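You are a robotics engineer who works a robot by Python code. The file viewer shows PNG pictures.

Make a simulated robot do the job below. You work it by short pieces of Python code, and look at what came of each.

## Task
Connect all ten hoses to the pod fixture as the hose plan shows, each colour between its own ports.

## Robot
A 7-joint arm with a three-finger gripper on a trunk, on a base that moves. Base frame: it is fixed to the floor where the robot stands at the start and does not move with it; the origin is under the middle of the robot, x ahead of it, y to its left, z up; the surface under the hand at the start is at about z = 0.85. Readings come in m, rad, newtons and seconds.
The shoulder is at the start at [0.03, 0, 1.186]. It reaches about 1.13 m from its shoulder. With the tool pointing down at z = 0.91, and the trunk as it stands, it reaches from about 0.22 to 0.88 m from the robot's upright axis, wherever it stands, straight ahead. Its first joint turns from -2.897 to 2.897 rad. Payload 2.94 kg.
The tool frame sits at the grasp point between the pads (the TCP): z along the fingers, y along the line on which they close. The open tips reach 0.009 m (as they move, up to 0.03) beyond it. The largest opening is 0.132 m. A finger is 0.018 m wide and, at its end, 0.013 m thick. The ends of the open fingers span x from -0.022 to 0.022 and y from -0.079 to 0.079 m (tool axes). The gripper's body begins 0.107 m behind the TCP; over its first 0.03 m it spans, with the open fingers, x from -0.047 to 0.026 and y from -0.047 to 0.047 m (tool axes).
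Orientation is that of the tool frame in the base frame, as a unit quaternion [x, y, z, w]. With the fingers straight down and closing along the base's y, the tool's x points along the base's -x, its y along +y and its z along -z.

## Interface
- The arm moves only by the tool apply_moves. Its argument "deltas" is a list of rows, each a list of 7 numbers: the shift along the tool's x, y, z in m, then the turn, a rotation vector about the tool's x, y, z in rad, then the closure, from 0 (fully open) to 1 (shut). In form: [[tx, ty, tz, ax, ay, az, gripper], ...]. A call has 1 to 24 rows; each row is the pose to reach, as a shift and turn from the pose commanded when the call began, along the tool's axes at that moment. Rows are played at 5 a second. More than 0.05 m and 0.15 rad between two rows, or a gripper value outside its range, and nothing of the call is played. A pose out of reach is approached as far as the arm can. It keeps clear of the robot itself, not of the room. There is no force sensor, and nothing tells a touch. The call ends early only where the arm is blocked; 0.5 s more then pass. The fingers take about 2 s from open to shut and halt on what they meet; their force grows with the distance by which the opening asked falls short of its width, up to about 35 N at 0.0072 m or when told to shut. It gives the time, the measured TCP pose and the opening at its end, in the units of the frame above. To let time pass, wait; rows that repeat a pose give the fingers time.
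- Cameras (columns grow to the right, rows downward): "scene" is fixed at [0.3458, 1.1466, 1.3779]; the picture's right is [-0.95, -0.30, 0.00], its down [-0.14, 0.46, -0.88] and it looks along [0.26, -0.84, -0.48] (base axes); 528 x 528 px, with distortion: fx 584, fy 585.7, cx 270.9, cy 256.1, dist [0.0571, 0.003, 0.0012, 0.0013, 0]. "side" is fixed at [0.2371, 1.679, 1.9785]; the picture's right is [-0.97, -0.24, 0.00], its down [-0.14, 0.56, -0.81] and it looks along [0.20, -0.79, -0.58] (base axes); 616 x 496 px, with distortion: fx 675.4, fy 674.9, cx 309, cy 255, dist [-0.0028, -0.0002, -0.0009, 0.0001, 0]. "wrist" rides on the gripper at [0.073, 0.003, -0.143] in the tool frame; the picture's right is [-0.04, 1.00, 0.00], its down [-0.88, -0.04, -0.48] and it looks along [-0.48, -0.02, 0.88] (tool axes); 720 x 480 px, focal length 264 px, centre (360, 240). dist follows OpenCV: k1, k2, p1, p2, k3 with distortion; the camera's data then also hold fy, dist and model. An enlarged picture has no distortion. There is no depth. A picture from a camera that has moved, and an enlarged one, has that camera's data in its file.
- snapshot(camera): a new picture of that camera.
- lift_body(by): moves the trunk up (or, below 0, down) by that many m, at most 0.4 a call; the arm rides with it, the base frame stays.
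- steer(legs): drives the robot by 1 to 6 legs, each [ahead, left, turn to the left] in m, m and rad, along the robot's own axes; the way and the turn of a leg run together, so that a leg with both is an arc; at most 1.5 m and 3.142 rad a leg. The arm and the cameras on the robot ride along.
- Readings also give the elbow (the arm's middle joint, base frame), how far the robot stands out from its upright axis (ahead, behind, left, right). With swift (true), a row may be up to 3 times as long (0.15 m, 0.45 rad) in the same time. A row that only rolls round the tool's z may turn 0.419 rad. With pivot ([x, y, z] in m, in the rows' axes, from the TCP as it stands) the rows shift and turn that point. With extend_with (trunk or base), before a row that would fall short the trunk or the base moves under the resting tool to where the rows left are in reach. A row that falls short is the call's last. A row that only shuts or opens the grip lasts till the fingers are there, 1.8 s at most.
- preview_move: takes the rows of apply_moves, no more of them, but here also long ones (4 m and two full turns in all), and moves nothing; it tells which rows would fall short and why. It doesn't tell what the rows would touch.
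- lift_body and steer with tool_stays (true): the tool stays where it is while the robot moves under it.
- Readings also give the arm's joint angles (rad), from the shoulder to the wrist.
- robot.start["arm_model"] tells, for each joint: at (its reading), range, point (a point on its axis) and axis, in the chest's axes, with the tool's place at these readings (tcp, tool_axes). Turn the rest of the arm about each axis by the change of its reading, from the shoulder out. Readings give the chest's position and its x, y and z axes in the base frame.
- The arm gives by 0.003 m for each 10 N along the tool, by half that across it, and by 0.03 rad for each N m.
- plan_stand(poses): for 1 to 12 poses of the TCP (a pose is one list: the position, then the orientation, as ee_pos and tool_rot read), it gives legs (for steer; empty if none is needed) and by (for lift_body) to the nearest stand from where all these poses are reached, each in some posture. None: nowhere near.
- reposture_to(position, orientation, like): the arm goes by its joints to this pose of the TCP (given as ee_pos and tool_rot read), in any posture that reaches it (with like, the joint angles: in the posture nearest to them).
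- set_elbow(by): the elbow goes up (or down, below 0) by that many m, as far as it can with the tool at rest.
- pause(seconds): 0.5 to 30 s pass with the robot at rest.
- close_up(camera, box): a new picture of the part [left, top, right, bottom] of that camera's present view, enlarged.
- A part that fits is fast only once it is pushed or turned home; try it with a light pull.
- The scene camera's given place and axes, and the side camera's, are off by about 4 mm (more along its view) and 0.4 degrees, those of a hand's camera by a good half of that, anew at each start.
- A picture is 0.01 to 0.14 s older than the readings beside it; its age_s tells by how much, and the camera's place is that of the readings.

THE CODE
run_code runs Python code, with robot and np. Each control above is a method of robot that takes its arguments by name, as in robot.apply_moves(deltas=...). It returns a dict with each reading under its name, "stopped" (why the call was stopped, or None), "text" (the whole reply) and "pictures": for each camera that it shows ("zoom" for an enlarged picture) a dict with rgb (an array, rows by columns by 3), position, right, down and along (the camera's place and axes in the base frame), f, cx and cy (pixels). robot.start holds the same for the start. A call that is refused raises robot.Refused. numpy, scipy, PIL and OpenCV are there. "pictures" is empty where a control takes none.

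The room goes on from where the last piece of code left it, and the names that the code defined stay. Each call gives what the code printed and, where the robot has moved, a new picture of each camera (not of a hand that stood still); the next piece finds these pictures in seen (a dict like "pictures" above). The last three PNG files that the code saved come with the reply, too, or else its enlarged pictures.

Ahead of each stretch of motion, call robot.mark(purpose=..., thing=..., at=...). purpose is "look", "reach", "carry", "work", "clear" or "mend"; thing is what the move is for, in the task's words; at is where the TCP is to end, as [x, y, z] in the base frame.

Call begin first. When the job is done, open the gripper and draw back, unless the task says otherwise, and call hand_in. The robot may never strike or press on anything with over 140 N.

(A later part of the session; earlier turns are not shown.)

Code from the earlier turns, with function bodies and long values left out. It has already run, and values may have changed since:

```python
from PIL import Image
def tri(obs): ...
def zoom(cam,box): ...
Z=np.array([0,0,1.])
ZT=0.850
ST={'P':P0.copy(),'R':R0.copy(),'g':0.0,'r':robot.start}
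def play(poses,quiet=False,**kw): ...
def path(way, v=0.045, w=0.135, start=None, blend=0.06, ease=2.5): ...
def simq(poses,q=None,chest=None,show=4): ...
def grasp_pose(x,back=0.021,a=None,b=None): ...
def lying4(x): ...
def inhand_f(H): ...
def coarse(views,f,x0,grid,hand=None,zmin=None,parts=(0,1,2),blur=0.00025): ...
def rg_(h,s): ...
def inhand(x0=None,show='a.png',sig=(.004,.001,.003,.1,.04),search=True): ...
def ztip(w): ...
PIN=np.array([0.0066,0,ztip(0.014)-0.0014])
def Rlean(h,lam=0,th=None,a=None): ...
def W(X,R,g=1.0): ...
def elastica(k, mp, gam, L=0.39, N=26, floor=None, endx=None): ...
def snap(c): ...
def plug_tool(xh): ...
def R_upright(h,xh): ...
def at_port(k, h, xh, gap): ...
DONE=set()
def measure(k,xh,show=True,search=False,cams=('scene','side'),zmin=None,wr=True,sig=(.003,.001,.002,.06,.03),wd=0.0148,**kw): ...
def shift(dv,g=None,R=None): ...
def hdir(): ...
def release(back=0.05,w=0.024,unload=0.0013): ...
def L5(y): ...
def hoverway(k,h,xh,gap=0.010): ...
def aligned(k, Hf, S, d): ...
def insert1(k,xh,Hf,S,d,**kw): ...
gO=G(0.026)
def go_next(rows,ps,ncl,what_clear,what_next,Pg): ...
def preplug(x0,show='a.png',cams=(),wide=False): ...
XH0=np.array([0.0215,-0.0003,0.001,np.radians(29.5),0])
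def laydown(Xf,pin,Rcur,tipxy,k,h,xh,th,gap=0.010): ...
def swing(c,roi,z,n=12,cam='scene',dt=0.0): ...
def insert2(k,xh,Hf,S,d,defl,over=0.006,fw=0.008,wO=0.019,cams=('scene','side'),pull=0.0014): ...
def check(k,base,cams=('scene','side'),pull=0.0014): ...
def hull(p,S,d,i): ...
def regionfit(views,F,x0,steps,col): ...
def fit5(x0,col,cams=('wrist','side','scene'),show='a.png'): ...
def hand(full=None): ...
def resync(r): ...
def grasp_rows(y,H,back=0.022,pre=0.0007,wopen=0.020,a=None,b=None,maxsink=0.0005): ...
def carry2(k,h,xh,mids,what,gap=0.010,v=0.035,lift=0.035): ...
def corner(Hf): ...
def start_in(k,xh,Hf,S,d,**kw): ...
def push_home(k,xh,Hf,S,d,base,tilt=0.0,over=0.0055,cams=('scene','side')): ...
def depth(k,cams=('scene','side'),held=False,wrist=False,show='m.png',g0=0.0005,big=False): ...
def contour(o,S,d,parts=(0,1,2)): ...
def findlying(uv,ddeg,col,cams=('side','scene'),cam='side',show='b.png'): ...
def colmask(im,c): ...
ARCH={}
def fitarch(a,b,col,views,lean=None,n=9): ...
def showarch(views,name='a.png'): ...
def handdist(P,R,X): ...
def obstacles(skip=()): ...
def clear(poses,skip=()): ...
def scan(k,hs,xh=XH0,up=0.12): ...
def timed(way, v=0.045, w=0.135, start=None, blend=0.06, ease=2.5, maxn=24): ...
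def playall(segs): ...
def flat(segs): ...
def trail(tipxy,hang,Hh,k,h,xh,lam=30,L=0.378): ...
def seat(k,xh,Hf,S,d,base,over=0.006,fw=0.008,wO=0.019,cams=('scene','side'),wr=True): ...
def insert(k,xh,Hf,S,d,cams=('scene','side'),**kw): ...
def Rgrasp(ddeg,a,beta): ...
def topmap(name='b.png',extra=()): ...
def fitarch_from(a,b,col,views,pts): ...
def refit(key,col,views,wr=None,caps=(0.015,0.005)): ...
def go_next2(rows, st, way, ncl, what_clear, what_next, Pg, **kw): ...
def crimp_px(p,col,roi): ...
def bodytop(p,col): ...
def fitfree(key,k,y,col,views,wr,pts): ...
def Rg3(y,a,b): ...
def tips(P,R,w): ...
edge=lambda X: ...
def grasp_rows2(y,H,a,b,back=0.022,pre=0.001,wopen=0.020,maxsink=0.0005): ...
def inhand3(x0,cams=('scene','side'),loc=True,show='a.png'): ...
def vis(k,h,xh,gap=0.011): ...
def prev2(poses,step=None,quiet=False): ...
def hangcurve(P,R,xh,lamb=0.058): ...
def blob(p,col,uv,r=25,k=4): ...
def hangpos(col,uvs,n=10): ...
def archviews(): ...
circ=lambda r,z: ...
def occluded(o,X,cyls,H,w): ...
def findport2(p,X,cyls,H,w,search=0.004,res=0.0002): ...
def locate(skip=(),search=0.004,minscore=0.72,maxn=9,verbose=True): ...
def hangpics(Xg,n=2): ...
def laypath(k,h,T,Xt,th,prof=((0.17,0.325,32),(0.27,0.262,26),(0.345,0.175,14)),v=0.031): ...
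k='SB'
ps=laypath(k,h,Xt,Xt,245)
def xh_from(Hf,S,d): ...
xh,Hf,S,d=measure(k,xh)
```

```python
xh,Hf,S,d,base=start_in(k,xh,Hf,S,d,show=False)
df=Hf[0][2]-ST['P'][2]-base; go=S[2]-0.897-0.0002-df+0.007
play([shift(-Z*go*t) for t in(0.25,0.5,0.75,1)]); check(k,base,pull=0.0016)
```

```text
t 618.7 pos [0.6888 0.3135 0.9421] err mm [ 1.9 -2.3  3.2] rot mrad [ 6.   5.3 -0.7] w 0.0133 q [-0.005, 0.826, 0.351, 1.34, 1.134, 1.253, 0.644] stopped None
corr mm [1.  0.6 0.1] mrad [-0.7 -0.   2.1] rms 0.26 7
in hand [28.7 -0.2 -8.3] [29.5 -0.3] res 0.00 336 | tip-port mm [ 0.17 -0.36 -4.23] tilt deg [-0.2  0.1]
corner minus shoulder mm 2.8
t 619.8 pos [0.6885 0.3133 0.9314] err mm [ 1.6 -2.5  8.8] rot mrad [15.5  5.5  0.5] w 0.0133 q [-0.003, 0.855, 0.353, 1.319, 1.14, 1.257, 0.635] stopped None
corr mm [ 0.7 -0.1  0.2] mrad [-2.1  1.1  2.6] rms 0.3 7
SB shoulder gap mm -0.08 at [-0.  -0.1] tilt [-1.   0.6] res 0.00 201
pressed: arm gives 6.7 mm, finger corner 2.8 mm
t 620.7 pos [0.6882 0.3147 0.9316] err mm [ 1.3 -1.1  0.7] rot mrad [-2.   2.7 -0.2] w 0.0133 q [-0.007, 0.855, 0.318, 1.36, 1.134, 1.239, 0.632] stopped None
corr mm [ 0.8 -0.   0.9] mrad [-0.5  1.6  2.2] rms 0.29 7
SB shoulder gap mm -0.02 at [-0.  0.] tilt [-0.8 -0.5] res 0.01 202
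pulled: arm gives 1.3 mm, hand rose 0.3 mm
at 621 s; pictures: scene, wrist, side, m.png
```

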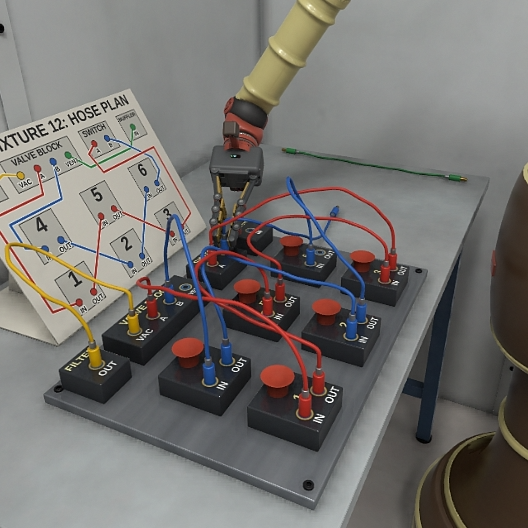

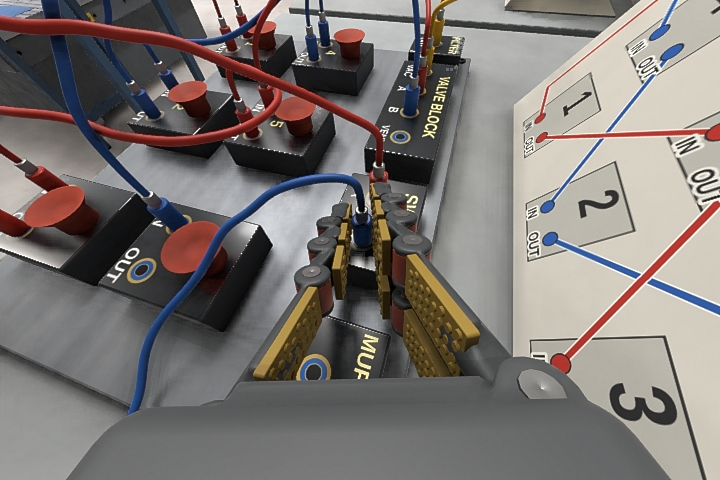

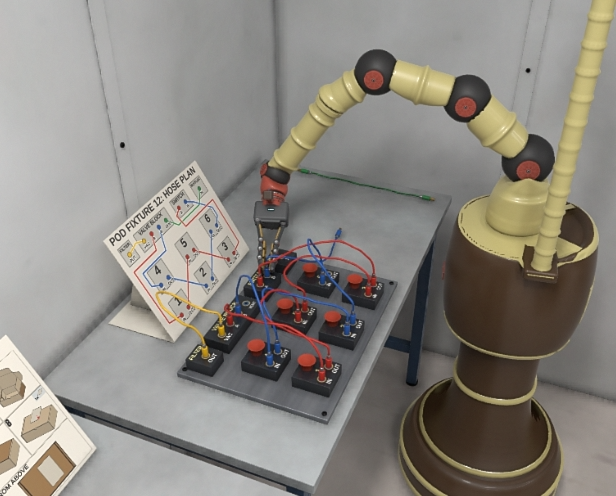

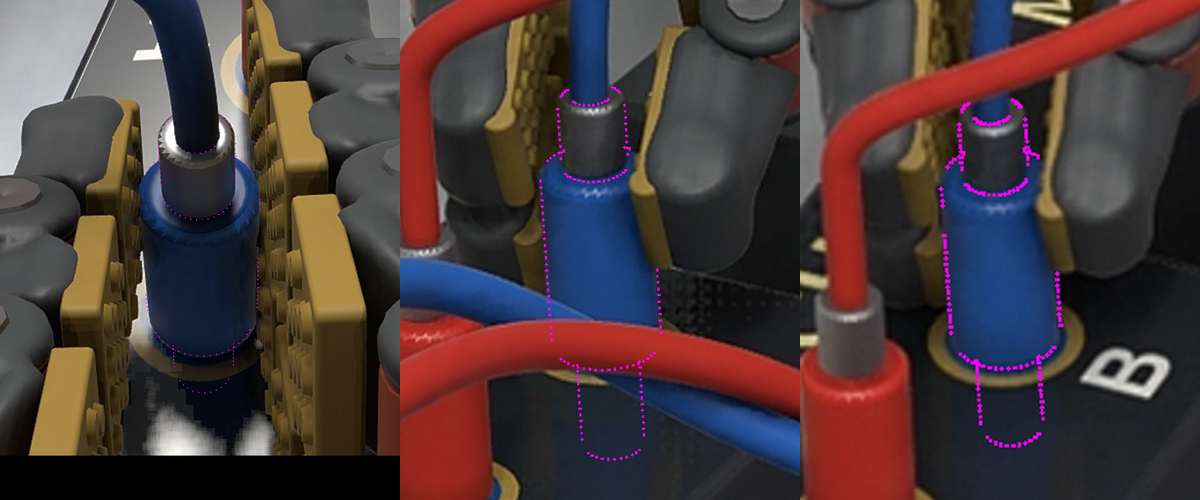

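```python
DONE.add('SB')
yR=findlying((338,232),-92,'blue'); print(yR)
inc=np.degrees(yR[4]); aa=27-inc; bb=max(12-0.45*inc,4); S,d=L5(yR); Rg=Rg3(yR,aa,bb); Pg=S-0.022*d-Rg@PIN; print(aa,bb,np.round((tips(Pg,Rg,0.02)[:,2]-0.85)*1e3,1))
rows,st,wb=release(unload=ST['pull'],back=0.05,w=0.022)
way=[wb,W((0.675,0.20,1.03),Rlean(97,28),gO),W((0.595,0.09,1.03),Rlean(90,80),gO),(Pg-0.10*Rg[:,2],Rg,gO),(Pg-0.04*Rg[:,2],Rg,gO)]
ps=path(way,start=st); print(len(ps)); simq(ps,show=4); prev2(ps+[(Pg,Rg,1)]); print(clear(ps[2:],skip=('SB',)))
```

```text
plug [0.5536 0.0322] -92.2 table dz 0.4 mm, incline -0.1 deg res 0.00 313
[ 0.5536  0.0322 -1.6087  0.0004 -0.0014]
27.08234370392065 12.037054666764293 [ 0.7  3.2  8.7 11.2 14.7  2.3 -0.2]
18
0 [0.6882 0.3085 0.9345] [0.   0.86 0.31 1.35 1.13 1.25 0.63] 
4 [0.6825 0.2085 1.0214] [0.07 0.6  0.25 1.5  0.79 1.11 0.88] 
8 [0.643  0.1441 1.0518] [-0.03  0.39  0.22  1.67  0.23  0.89  1.38] 
12 [0.5925 0.0954 1.0495] [-0.19  0.29  0.26  1.82 -0.43  0.87  2.07] 
16 [0.5405 0.0698 0.9254] [-0.26  0.27  0.55  1.94 -1.04  0.6   2.86] 
17 [0.542  0.0658 0.9177] [-0.25  0.28  0.56  1.93 -1.07  0.59  2.88] 
every row is in reach
{}
at 621 s; pictures: scene, wrist, side, b.png
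```

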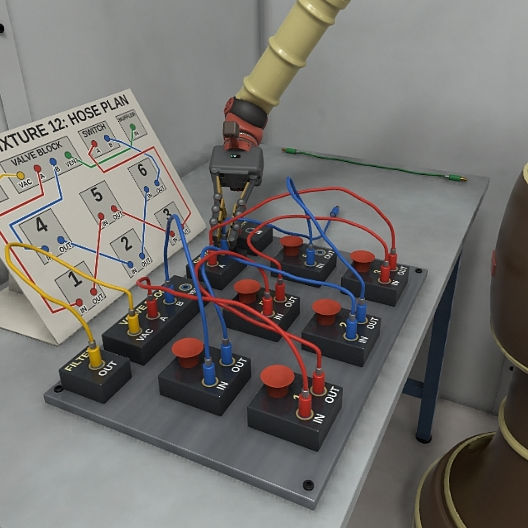

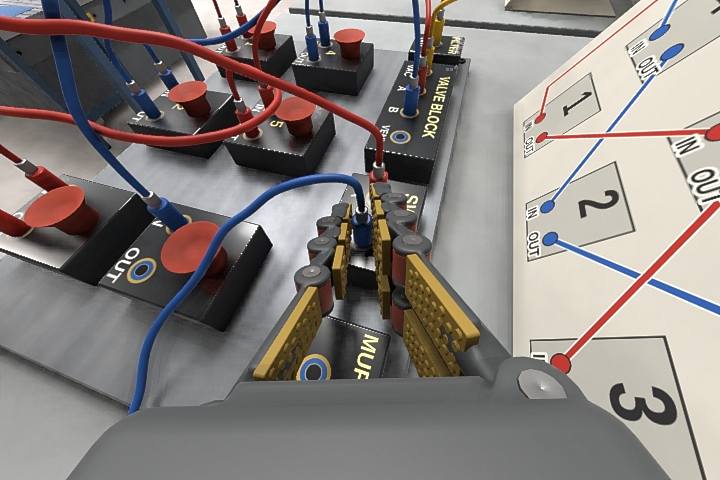

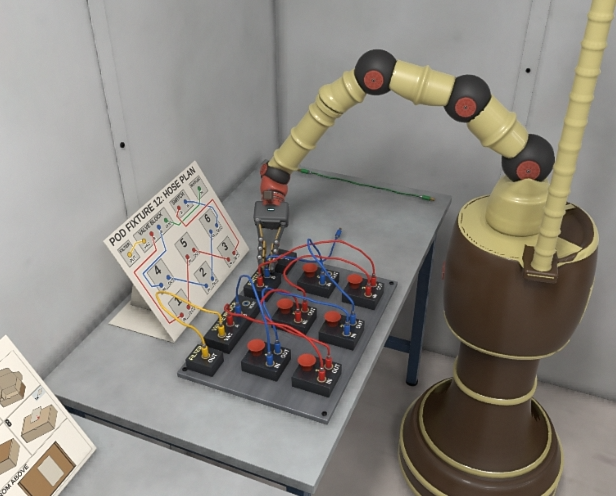

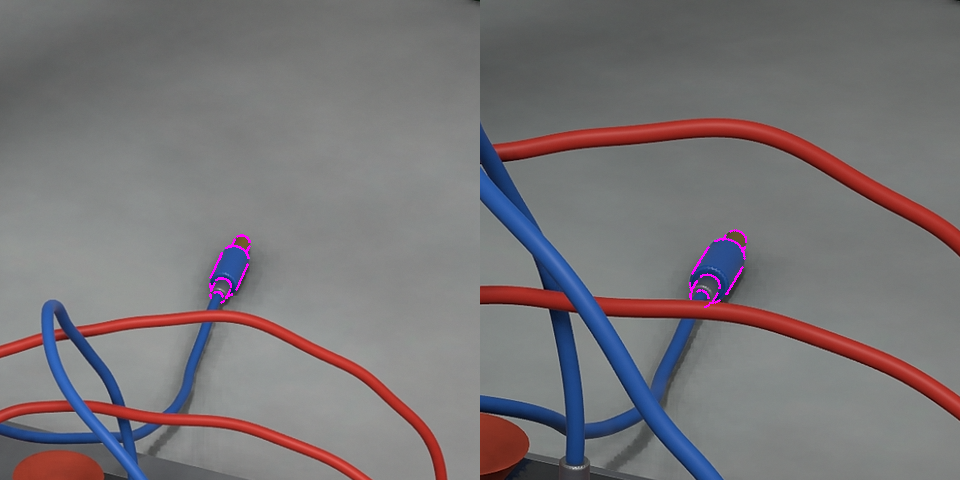

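```python
aa,bb=27,12.5
go_next2(rows,st,way,1,'blue hose at SWITCH B','free end of the blue hose',Pg,w=0.125)
y,H=fit5(yR,'blue',cams=('wrist','side'))
```

```text
t 622.9 pos [0.6956 0.2717 0.9601] err mm [ 1.2 -1.3  1.7] rot mrad [-3.8  0.6  0.3] w 0.0214 q [0.058, 0.827, 0.298, 1.356, 1.075, 1.295, 0.66] stopped None
t 626.8 pos [0.5427 0.0635 0.9191] err mm [ 0.7 -2.3  1.4] rot mrad [ 3.  -0.3 -0.5] w 0.0257 q [-0.243, 0.258, 0.592, 1.909, -1.063, 0.593, 2.868] stopped None
plug [0.5521 0.0313] -92.1 table dz 1.4 mm, incline 0.5 deg res 0.07 160
at 627 s; pictures: scene, wrist, side, a.png
```

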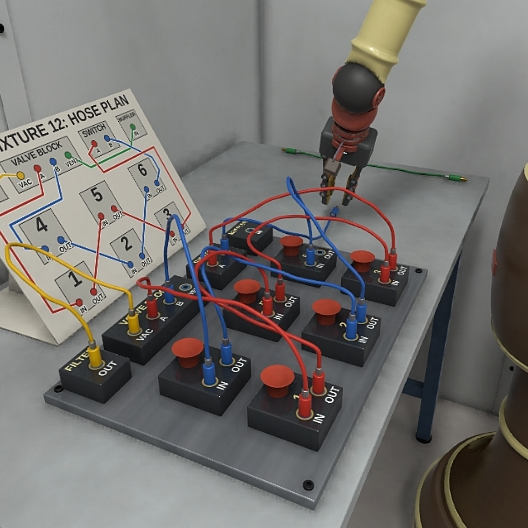

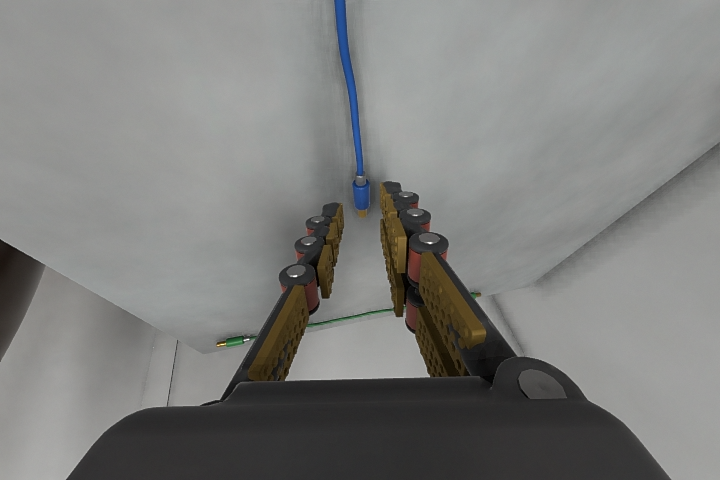

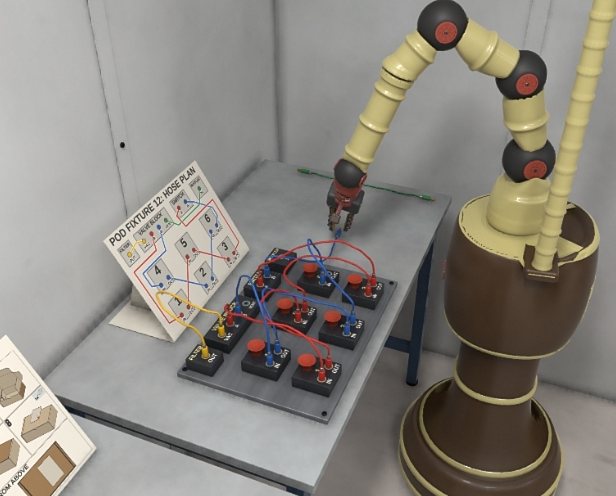

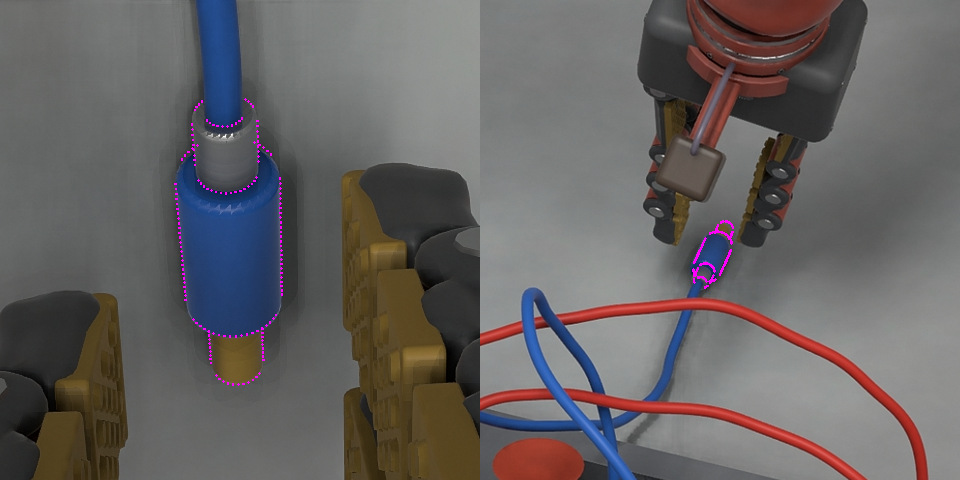

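```python
import inspect
fit5.ztab=min(fit5.ztab,ZT+0.0005)
rows=grasp_rows2(y,H,aa,bb,back=0.0228,pre=0.0015)
robot.mark(purpose='reach',thing='free plug of the blue hose from SWITCH B',at=[float(v) for v in rows[-1][0]])
play(rows); x0=XH0.copy(); x0[3]=np.radians(27); xh,H,vw=inhand(x0)
```

```text
room 0.6 sink 0.5 up 1.4 in-hand angle 27.5
t 628.7 pos [0.5495 0.0471 0.883 ] err mm [ 0.9 -1.8  4.1] rot mrad [-3.1 -5.9 -3.5] w 0.0142 q [-0.204, 0.3, 0.677, 1.836, -1.183, 0.557, 2.969] stopped None
in hand mm [25.13 -0.44  1.55] deg [26.4  0.3] res 0.062 132 sd [0.8 0.  0.7 6.2 2.2]
at 629 s; pictures: scene, wrist, side, a.png
```

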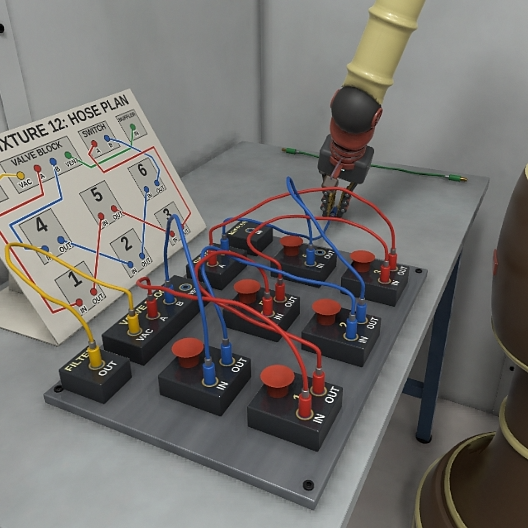

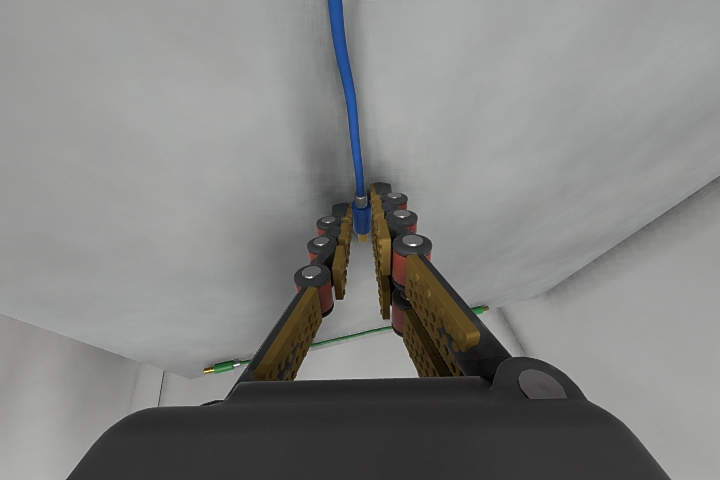

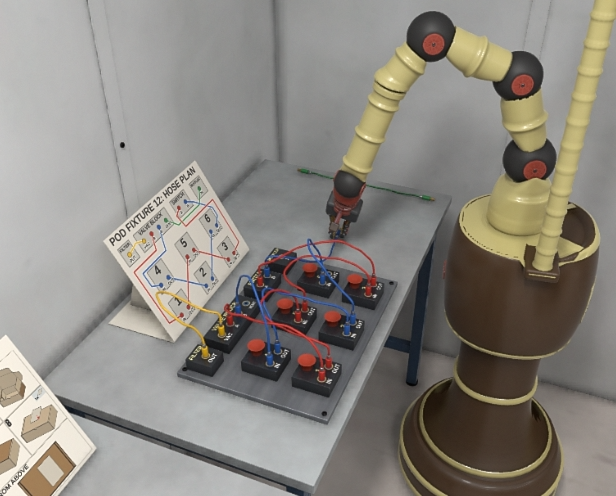

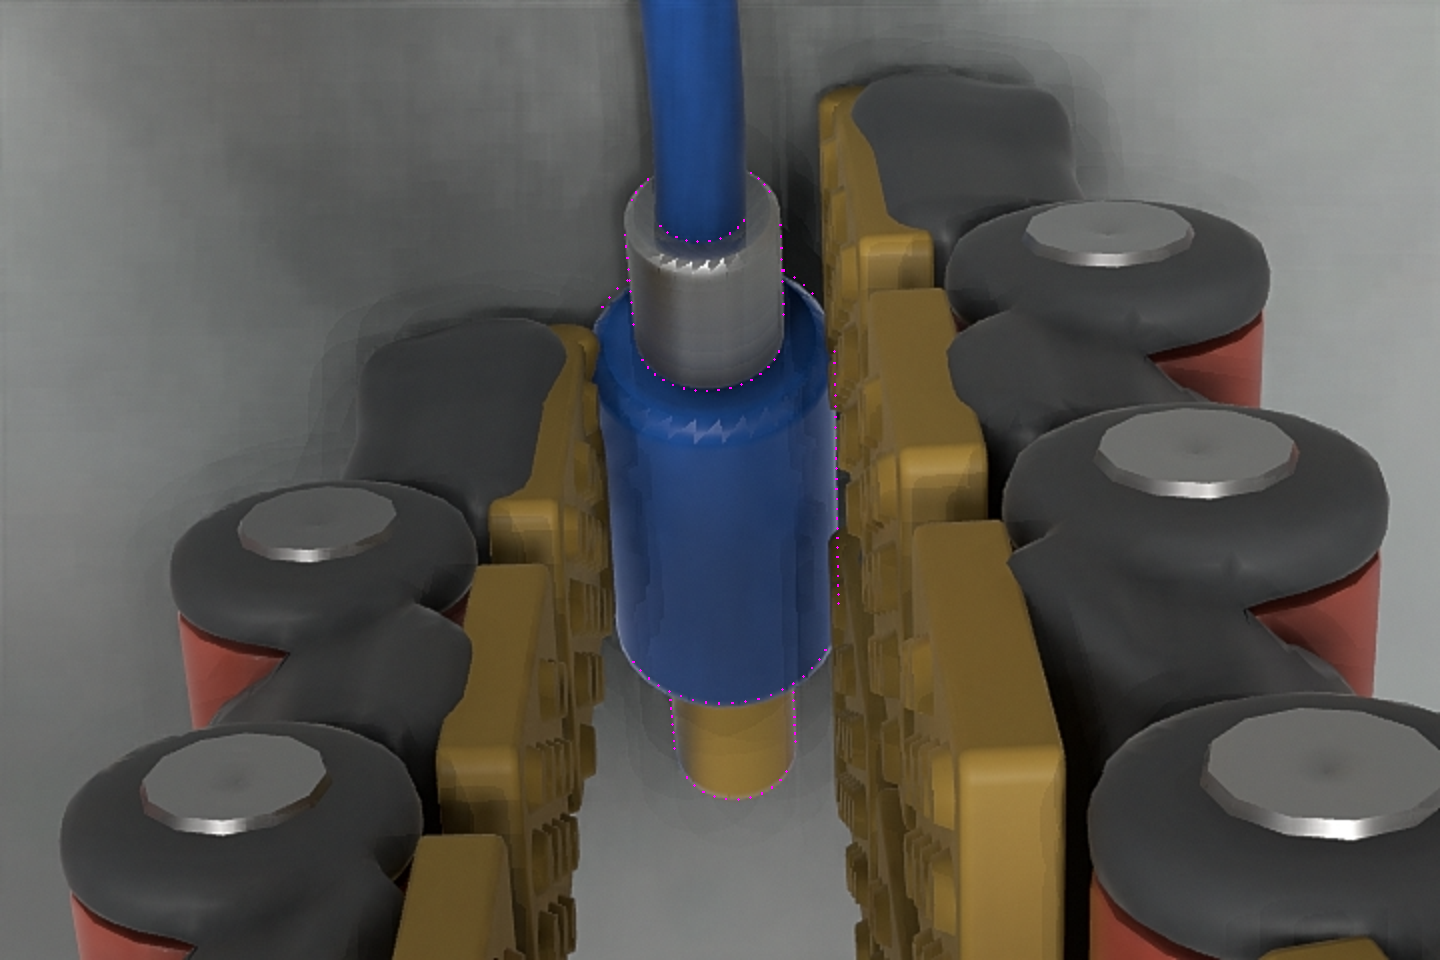

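```python
scan('6O',range(30,111,10))
print(list(ARCH.keys()))
```

```text
6O 30 seat {'plug6I': 12, 'cups': 16, '2O-6I': 17, 'plug3O': 27, 'SA-3O': 29} | from above {'plug6I': 12, 'SA-3O': 14, 'cups': 16, '2O-6I': 17, '5O-3I': 27, 'plug3O': 27}
6O 40 seat {'plug6I': 16, 'cups': 21, '2O-6I': 22} | from above {'SA-3O': 14, 'plug6I': 16, 'cups': 21, '2O-6I': 22, '5O-3I': 28}
6O 50 seat {'cups': 17, 'plug6I': 20, '2O-6I': 26} | from above {'SA-3O': 15, 'cups': 17, 'plug6I': 20, '2O-6I': 26, '5O-3I': 29}
6O 60 seat {'cups': 13, 'plug6I': 23, '2O-6I': 29} | from above {'cups': 13, 'SA-3O': 17, 'plug6I': 23, '2O-6I': 29, '5O-3I': 31}
6O 70 seat {'cups': 10, 'plug6I': 25, '2O-6I': 31} | from above {'cups': 10, 'SA-3O': 20, 'plug6I': 25, '2O-6I': 31, '5O-3I': 34}
6O 80 seat {'cups': 6, 'plug6I': 26, '2O-6I': 32} | from above {'cups': 6, 'SA-3O': 23, 'plug6I': 26, '2O-6I': 31, '5O-3I': 38}
6O 90 seat {'cups': 5, 'plug6I': 26, '2O-6I': 32} | from above {'cups': 5, 'plug6I': 26, 'SA-3O': 27, '2O-6I': 30}
6O 100 seat {'cups': 5, 'plug6I': 24, '2O-6I': 30} | from above {'cups': 5, 'plug6I': 24, '2O-6I': 28, 'SA-3O': 32, '5O-3I': 39}
6O 110 seat {'cups': 4, 'plug6I': 21, '2O-6I': 27} | from above {'cups': 4, 'plug6I': 21, '2O-6I': 24, 'SA-3O': 31, '5O-3I': 36}
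['4O-2I', 'F-VAC', '1O-5I', 'VA-1I', 'VB-4I', '5O-3I', '2O-6I', 'SA-3O']
at 629 s; pictures: none, as the robot has not moved
```

```python
k='6O'; h=56
Xp=ST['P']+ST['R']@PIN
way=[(ST['P']+Z*0.035,ST['R'],1),W((0.55,0.075,0.985),Rlean(82,64)),W((0.535,0.175,1.035),Rlean(70,34)),W((0.527,0.262,1.01),Rlean(59,9))]+hoverway(k,h,xh)
segs=timed(way,v=0.035,w=0.12); ps=flat(segs); print([len(s) for s in segs]); t=prev2(ps); print(clear(ps)); q=simq(ps)
```

```text
[19]
every row is in reach
{'cups': 28, '2O-6I': 29, 'plug6I': 33, '5O-3I': 34, 'SA-3O': 37}
0 [0.5487 0.049  0.8855] [-0.2   0.31  0.66  1.84 -1.16  0.56  2.94] 
4 [0.5491 0.0642 0.9831] [-0.07  0.29  0.29  2.   -0.36  0.57  2.07] 
8 [0.5372 0.1232 1.0376] [0.04 0.19 0.23 2.06 0.41 0.63 1.47] 
12 [0.5217 0.2007 1.0379] [0.08 0.06 0.44 2.15 1.3  0.65 0.79] 
16 [0.5149 0.2582 0.9758] [0.06 0.1  0.87 2.04 2.03 1.03 0.13] 
18 [0.515  0.2604 0.9515] [0.06 0.16 0.93 1.99 2.07 1.08 0.07]
at 629 s; pictures: scene, wrist, side
```

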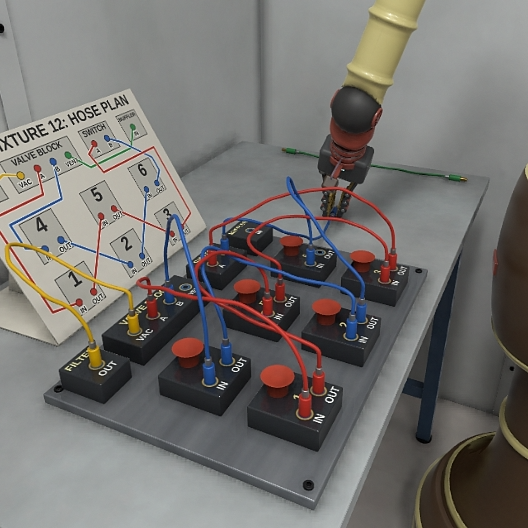

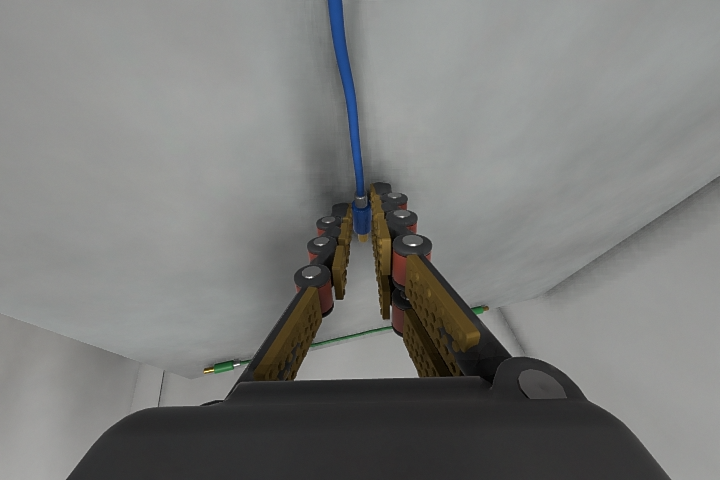

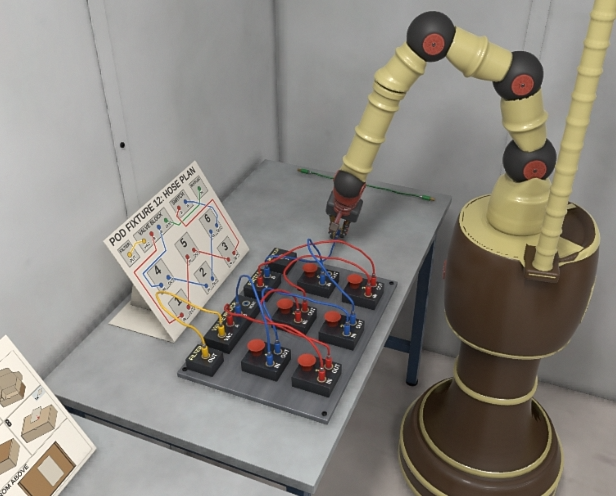

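```python
segs=timed(way,v=0.03,w=0.10); print([len(s) for s in segs])
robot.mark(purpose='carry',thing='blue hose plug to pod 6 OUT',at=[float(v) for v in at_port(k,h,xh,-0.0145)[0]])
playall(segs); xh,Hf,S,d=measure(k,xh,search=True)
```

```text
[22]
t 633.6 pos [0.5172 0.2594 0.9541] err mm [ 2.2 -1.   2.6] rot mrad [ 2.5 -3.7 -1.5] w 0.0136 q [0.065, 0.063, 1.035, 1.934, 2.047, 1.063, 0.11] stopped None
6O [0.1 1.2] 0.96 0.5; 6I [0. 0.] 0.0 0.0; M [0.6 0.5] 0.95 1.0; 3O [0.1 1.2] 0.94 0.5; 3I [0.3 1.3] 0.93 0.5; SB [0.8 0.9] 0.92 0.5; 5O [0.5 1.2] 0.91 0.5; VENT [1.7 1.2] 0.73 1.0; SA [1. 1.] 0.91 0.5; 5I [0. 0.] 0.0 0.2; 2O [0.6 1. ] 0.43 0.5; 2I [1.  1.2] 0.86 0.3; VB [1.6 1.3] 0.61 0.5; VA [2.  1.6] 0.37 0.5; 4O [1.1 1.4] 0.86 0.6; 
corr mm [ 0.2 -0.9 -0.3] mrad [0.2 2.2 3.3] rms 0.4 10
in hand [25.2 -0.4  1.7] [25.8  0.6] res 0.01 411 | tip-port mm [ 1.25 -2.63 12.05] tilt deg [-0.  -0.6]
at 634 s; pictures: scene, wrist, side, m.png
```

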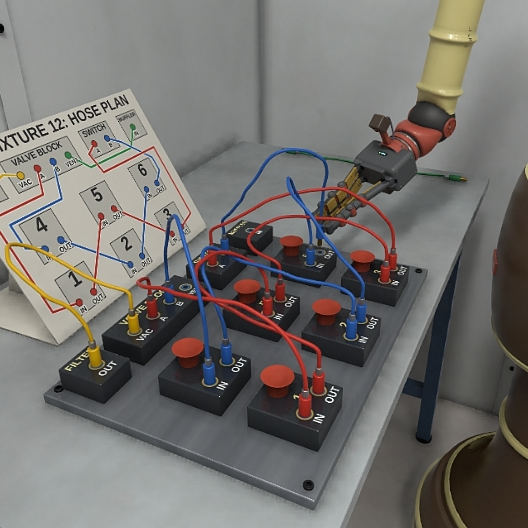

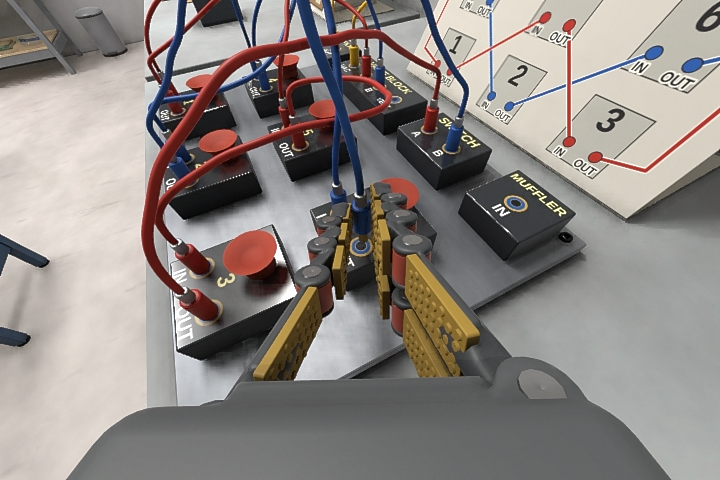

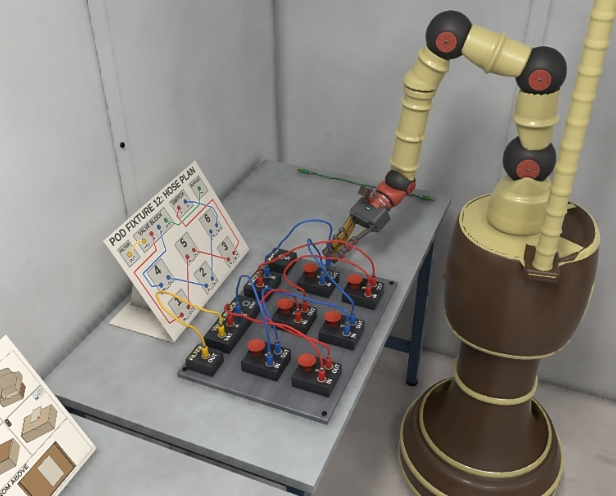

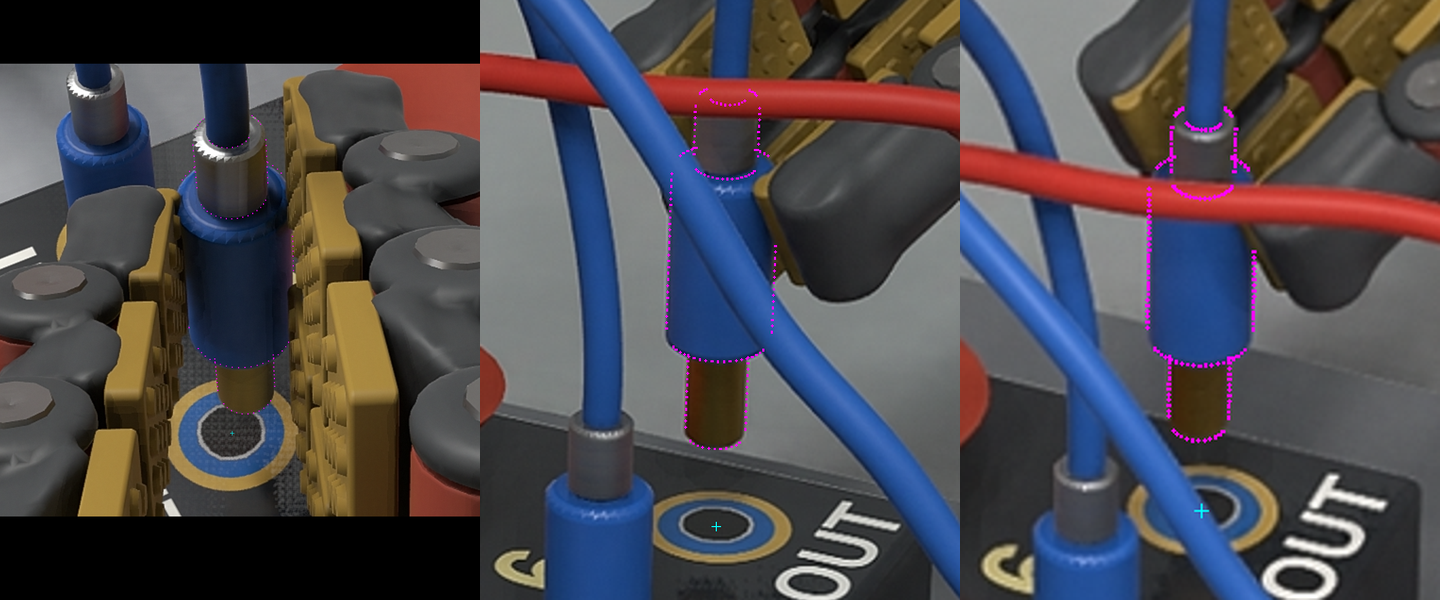

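```python
res=insert(k,xh,Hf,S,d,fw=0.007)
```

```text
t 635.0 pos [0.5144 0.2607 0.9367] err mm [ 0.8 -1.9  2.9] rot mrad [ 5.5 -4.7  0.2] w 0.0136 q [0.065, 0.103, 1.065, 1.899, 2.063, 1.089, 0.082] stopped None
corr mm [ 1.1 -0.4  0.6] mrad [-0.6  2.5  2.2] rms 0.33 10
in hand [25.  -0.4  1.6] [25.7  0.7] res 0.00 352 | tip-port mm [-0.12 -0.2  -4.31] tilt deg [ 0. -0.]
corner minus shoulder mm -1.8
corr mm [1.1 0.5 0.4] mrad [1.3 1.4 2.7] rms 0.32 10
in hand [25.  -0.4  1.5] [25.8  0.8] res 0.00 314 | tip-port mm [-0.07 -0.25 -9.92] tilt deg [0.3 0.3]
stage 1: arm gives 3.3 mm, corner 2.9 mm
t 639.4 pos [0.5193 0.2667 0.9309] err mm [ 1.8 -1.7  8.1] rot mrad [  8.2 -10.7   5.5] w 0.0142 q [0.049, 0.129, 1.075, 1.868, 2.08, 1.1, 0.072] stopped None
corr mm [ 0.1 -0.6 -0.1] mrad [-0.2  2.5  2.4] rms 0.34 10
6O shoulder gap mm -0.09 at [-0.1 -0.1] tilt [0.2 0.5] res 0.01 161
pressed: arm gives 5.6 mm, finger corner 2.5 mm
t 640.2 pos [0.5195 0.2672 0.9311] err mm [ 2.  -1.2  1.1] rot mrad [-0.1 -5.8  1.8] w 0.0142 q [0.044, 0.117, 1.072, 1.88, 2.086, 1.087, 0.073] stopped None
corr mm [ 0.7 -0.6  0.4] mrad [-0.5  2.6  1.7] rms 0.32 10
6O shoulder gap mm -0.11 at [-0.1 -0.1] tilt [-0.2 -0.1] res 0.02 161
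pulled: arm gives 1.4 mm, hand rose 0.2 mm
at 640 s; pictures: scene, wrist, side, m.png
```

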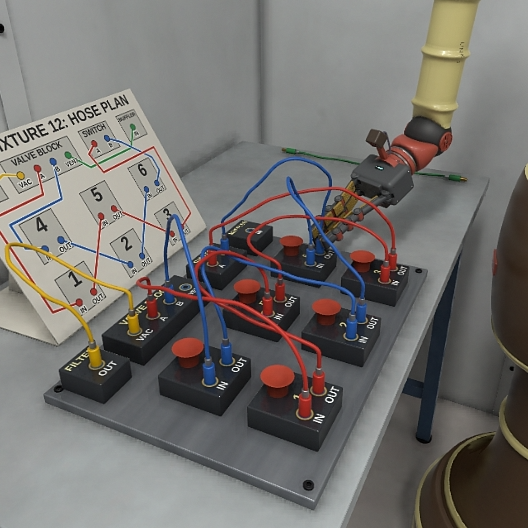

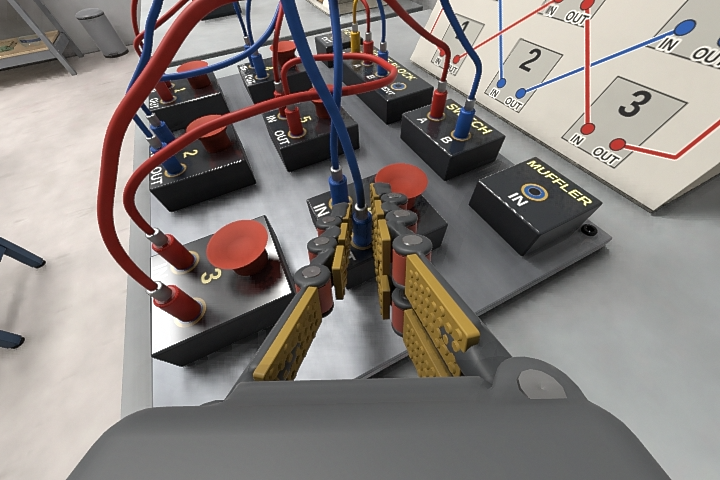

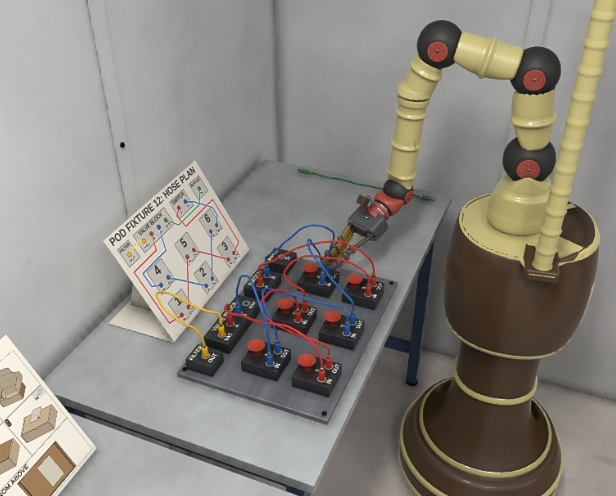

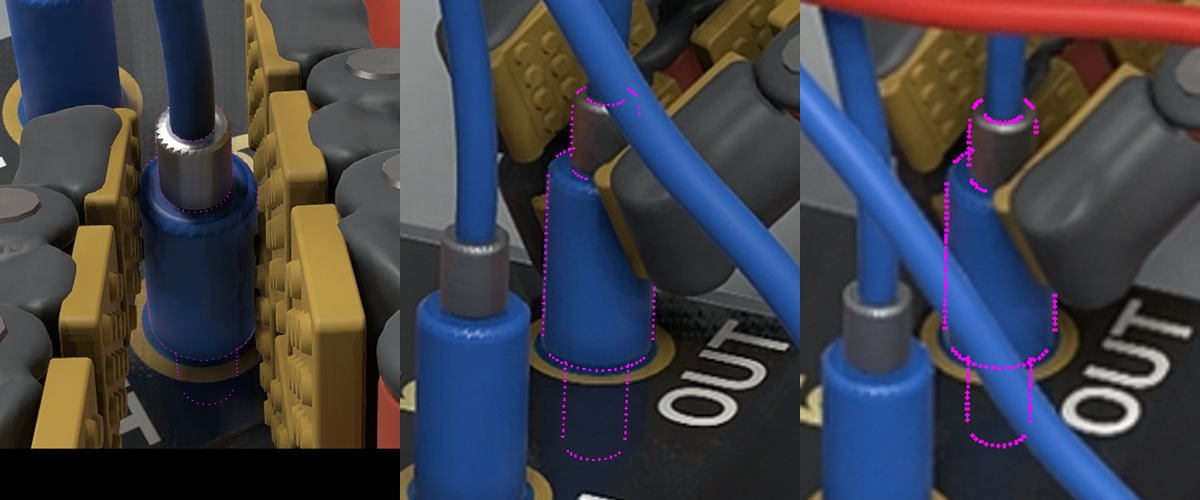

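```python
print(type(DONE)); 
try: DONE.append('6O')
except AttributeError: DONE.add('6O')
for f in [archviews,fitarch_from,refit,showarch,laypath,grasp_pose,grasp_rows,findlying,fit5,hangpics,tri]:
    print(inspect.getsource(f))
```

```text
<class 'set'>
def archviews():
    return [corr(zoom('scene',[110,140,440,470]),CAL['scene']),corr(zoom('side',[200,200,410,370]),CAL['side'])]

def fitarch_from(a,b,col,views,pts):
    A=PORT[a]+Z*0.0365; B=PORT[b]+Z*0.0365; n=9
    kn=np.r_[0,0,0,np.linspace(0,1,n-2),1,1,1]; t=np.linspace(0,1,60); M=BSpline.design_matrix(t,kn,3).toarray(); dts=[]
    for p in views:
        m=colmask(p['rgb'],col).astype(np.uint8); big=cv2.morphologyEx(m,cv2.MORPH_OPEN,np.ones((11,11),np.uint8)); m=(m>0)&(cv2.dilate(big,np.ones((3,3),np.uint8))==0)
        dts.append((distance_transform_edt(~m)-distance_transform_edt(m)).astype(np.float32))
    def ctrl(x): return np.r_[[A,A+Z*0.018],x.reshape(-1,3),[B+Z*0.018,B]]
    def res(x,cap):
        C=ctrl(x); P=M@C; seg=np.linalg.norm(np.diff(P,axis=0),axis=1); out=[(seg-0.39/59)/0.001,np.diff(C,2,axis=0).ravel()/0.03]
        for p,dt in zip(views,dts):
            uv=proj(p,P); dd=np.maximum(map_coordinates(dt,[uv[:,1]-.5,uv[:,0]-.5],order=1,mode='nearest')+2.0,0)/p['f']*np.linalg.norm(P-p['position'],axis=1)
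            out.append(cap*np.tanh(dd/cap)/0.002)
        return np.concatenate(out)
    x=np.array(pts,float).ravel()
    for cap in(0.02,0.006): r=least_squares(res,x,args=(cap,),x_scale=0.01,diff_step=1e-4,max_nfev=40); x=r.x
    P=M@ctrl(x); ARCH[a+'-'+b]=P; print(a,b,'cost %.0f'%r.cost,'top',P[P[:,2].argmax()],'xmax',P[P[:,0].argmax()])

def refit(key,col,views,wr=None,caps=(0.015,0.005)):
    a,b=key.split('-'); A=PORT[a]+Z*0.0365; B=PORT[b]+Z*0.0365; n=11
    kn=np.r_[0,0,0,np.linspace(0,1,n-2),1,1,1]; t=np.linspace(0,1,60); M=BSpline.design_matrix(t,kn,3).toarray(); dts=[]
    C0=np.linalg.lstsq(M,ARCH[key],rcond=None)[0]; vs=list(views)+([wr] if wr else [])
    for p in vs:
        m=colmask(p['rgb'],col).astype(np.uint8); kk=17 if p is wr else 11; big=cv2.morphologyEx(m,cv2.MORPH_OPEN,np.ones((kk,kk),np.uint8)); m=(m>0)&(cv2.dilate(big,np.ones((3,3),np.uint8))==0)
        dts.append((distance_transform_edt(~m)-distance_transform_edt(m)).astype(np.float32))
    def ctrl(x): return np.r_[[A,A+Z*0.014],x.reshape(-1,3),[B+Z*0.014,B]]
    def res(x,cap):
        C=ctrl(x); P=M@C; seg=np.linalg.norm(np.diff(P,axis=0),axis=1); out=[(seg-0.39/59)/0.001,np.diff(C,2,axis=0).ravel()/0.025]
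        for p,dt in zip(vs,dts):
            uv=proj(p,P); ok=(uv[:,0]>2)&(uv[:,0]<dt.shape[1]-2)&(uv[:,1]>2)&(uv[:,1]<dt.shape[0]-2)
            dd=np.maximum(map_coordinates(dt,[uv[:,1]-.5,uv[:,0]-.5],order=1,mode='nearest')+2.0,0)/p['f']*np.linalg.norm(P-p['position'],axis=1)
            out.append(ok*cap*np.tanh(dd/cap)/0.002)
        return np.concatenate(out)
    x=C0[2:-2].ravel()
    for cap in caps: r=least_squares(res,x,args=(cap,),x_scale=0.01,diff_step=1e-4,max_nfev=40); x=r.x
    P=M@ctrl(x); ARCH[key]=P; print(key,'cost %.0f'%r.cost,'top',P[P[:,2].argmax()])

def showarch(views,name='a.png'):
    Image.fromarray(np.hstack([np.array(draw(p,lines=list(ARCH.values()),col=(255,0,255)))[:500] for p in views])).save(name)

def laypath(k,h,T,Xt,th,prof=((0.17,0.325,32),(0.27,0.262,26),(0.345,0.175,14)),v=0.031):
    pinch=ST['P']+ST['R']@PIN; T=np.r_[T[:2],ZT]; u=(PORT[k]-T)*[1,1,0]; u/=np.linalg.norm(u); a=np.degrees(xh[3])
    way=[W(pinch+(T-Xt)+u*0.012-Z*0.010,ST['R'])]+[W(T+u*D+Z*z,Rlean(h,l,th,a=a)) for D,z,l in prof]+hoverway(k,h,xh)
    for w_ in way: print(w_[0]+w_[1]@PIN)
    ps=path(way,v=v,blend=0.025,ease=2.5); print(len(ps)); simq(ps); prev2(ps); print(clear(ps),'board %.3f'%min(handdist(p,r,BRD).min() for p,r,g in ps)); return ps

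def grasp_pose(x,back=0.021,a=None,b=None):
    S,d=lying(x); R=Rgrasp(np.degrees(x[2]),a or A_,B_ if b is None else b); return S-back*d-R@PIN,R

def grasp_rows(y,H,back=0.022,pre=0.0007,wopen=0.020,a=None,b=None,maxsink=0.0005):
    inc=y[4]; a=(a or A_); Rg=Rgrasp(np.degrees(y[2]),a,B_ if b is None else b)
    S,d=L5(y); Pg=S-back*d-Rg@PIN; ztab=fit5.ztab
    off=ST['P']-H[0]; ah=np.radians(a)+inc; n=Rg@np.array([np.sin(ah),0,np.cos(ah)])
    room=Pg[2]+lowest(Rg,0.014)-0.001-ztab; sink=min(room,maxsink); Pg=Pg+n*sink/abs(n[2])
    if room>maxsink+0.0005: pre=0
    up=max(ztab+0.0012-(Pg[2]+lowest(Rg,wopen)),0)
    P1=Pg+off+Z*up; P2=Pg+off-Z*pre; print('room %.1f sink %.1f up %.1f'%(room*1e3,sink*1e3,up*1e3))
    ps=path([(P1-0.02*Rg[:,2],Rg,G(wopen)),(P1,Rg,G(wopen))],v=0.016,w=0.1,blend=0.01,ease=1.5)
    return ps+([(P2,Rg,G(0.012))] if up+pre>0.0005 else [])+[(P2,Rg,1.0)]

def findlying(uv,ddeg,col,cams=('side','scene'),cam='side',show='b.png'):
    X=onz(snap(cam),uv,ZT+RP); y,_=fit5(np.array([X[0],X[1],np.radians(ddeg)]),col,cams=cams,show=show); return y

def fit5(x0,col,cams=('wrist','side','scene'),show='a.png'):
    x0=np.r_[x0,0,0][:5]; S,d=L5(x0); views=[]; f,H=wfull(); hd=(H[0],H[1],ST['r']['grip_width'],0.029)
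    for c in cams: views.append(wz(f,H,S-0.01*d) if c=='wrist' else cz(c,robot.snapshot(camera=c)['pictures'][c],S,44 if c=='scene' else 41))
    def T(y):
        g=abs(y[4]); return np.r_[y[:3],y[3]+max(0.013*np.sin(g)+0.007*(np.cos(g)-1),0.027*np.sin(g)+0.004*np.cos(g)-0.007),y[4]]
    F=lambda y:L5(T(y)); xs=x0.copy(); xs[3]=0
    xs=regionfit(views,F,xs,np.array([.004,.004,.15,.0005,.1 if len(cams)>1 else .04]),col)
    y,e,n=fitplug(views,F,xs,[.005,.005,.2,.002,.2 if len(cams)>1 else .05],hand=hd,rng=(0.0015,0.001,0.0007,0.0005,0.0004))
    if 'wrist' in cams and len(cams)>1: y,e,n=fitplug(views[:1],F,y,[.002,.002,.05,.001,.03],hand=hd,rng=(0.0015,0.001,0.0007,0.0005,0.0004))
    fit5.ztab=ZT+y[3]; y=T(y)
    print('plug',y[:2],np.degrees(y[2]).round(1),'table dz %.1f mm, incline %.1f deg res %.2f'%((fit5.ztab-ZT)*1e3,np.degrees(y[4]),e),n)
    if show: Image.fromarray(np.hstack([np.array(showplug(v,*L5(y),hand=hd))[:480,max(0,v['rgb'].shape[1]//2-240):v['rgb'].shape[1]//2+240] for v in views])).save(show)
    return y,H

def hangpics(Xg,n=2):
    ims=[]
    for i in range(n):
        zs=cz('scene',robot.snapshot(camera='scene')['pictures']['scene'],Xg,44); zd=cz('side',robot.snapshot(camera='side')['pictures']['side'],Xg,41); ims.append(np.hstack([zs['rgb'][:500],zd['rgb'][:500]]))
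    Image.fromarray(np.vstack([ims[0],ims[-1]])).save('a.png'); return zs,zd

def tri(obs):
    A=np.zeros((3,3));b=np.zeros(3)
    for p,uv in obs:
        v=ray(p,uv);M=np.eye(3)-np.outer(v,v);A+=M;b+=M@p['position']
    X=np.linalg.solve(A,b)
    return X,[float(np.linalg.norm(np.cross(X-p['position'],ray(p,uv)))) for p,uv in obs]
at 640 s; pictures: none, as the robot has not moved
```

```python
V_=archviews()
fitarch_from('SB','6O','blue',V_,[(0.67,0.31,0.99),(0.63,0.27,1.03),(0.58,0.24,1.05),(0.54,0.25,1.04),(0.53,0.28,0.99)]); refit('SB-6O','blue',V_); showarch(V_)
print(np.round(ARCH['SB-6O'][::5],3))
yG=findlying((304,171),-11,'green')
z1=zoom('side',[280,140,450,230]); Image.fromarray(z1['rgb']).save('c.png')
```

```text
SB 6O cost 45 top [0.559  0.3346 1.0779] xmax [0.6834 0.3317 0.9335]
SB-6O cost 29 top [0.5587 0.3347 1.0778]
[[0.683 0.332 0.934]
 [0.677 0.337 0.963]
 [0.658 0.344 0.989]
 [0.635 0.346 1.013]
 [0.614 0.347 1.039]
 [0.592 0.344 1.064]
 [0.565 0.337 1.078]
 [0.536 0.324 1.071]
 [0.518 0.307 1.05 ]
 [0.515 0.291 1.023]
 [0.522 0.284 0.992]
 [0.527 0.283 0.959]]
plug [ 0.7456 -0.3199] -11.1 table dz 0.3 mm, incline 0.3 deg res 0.00 340
at 640 s; pictures: a.png, b.png, c.png
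```

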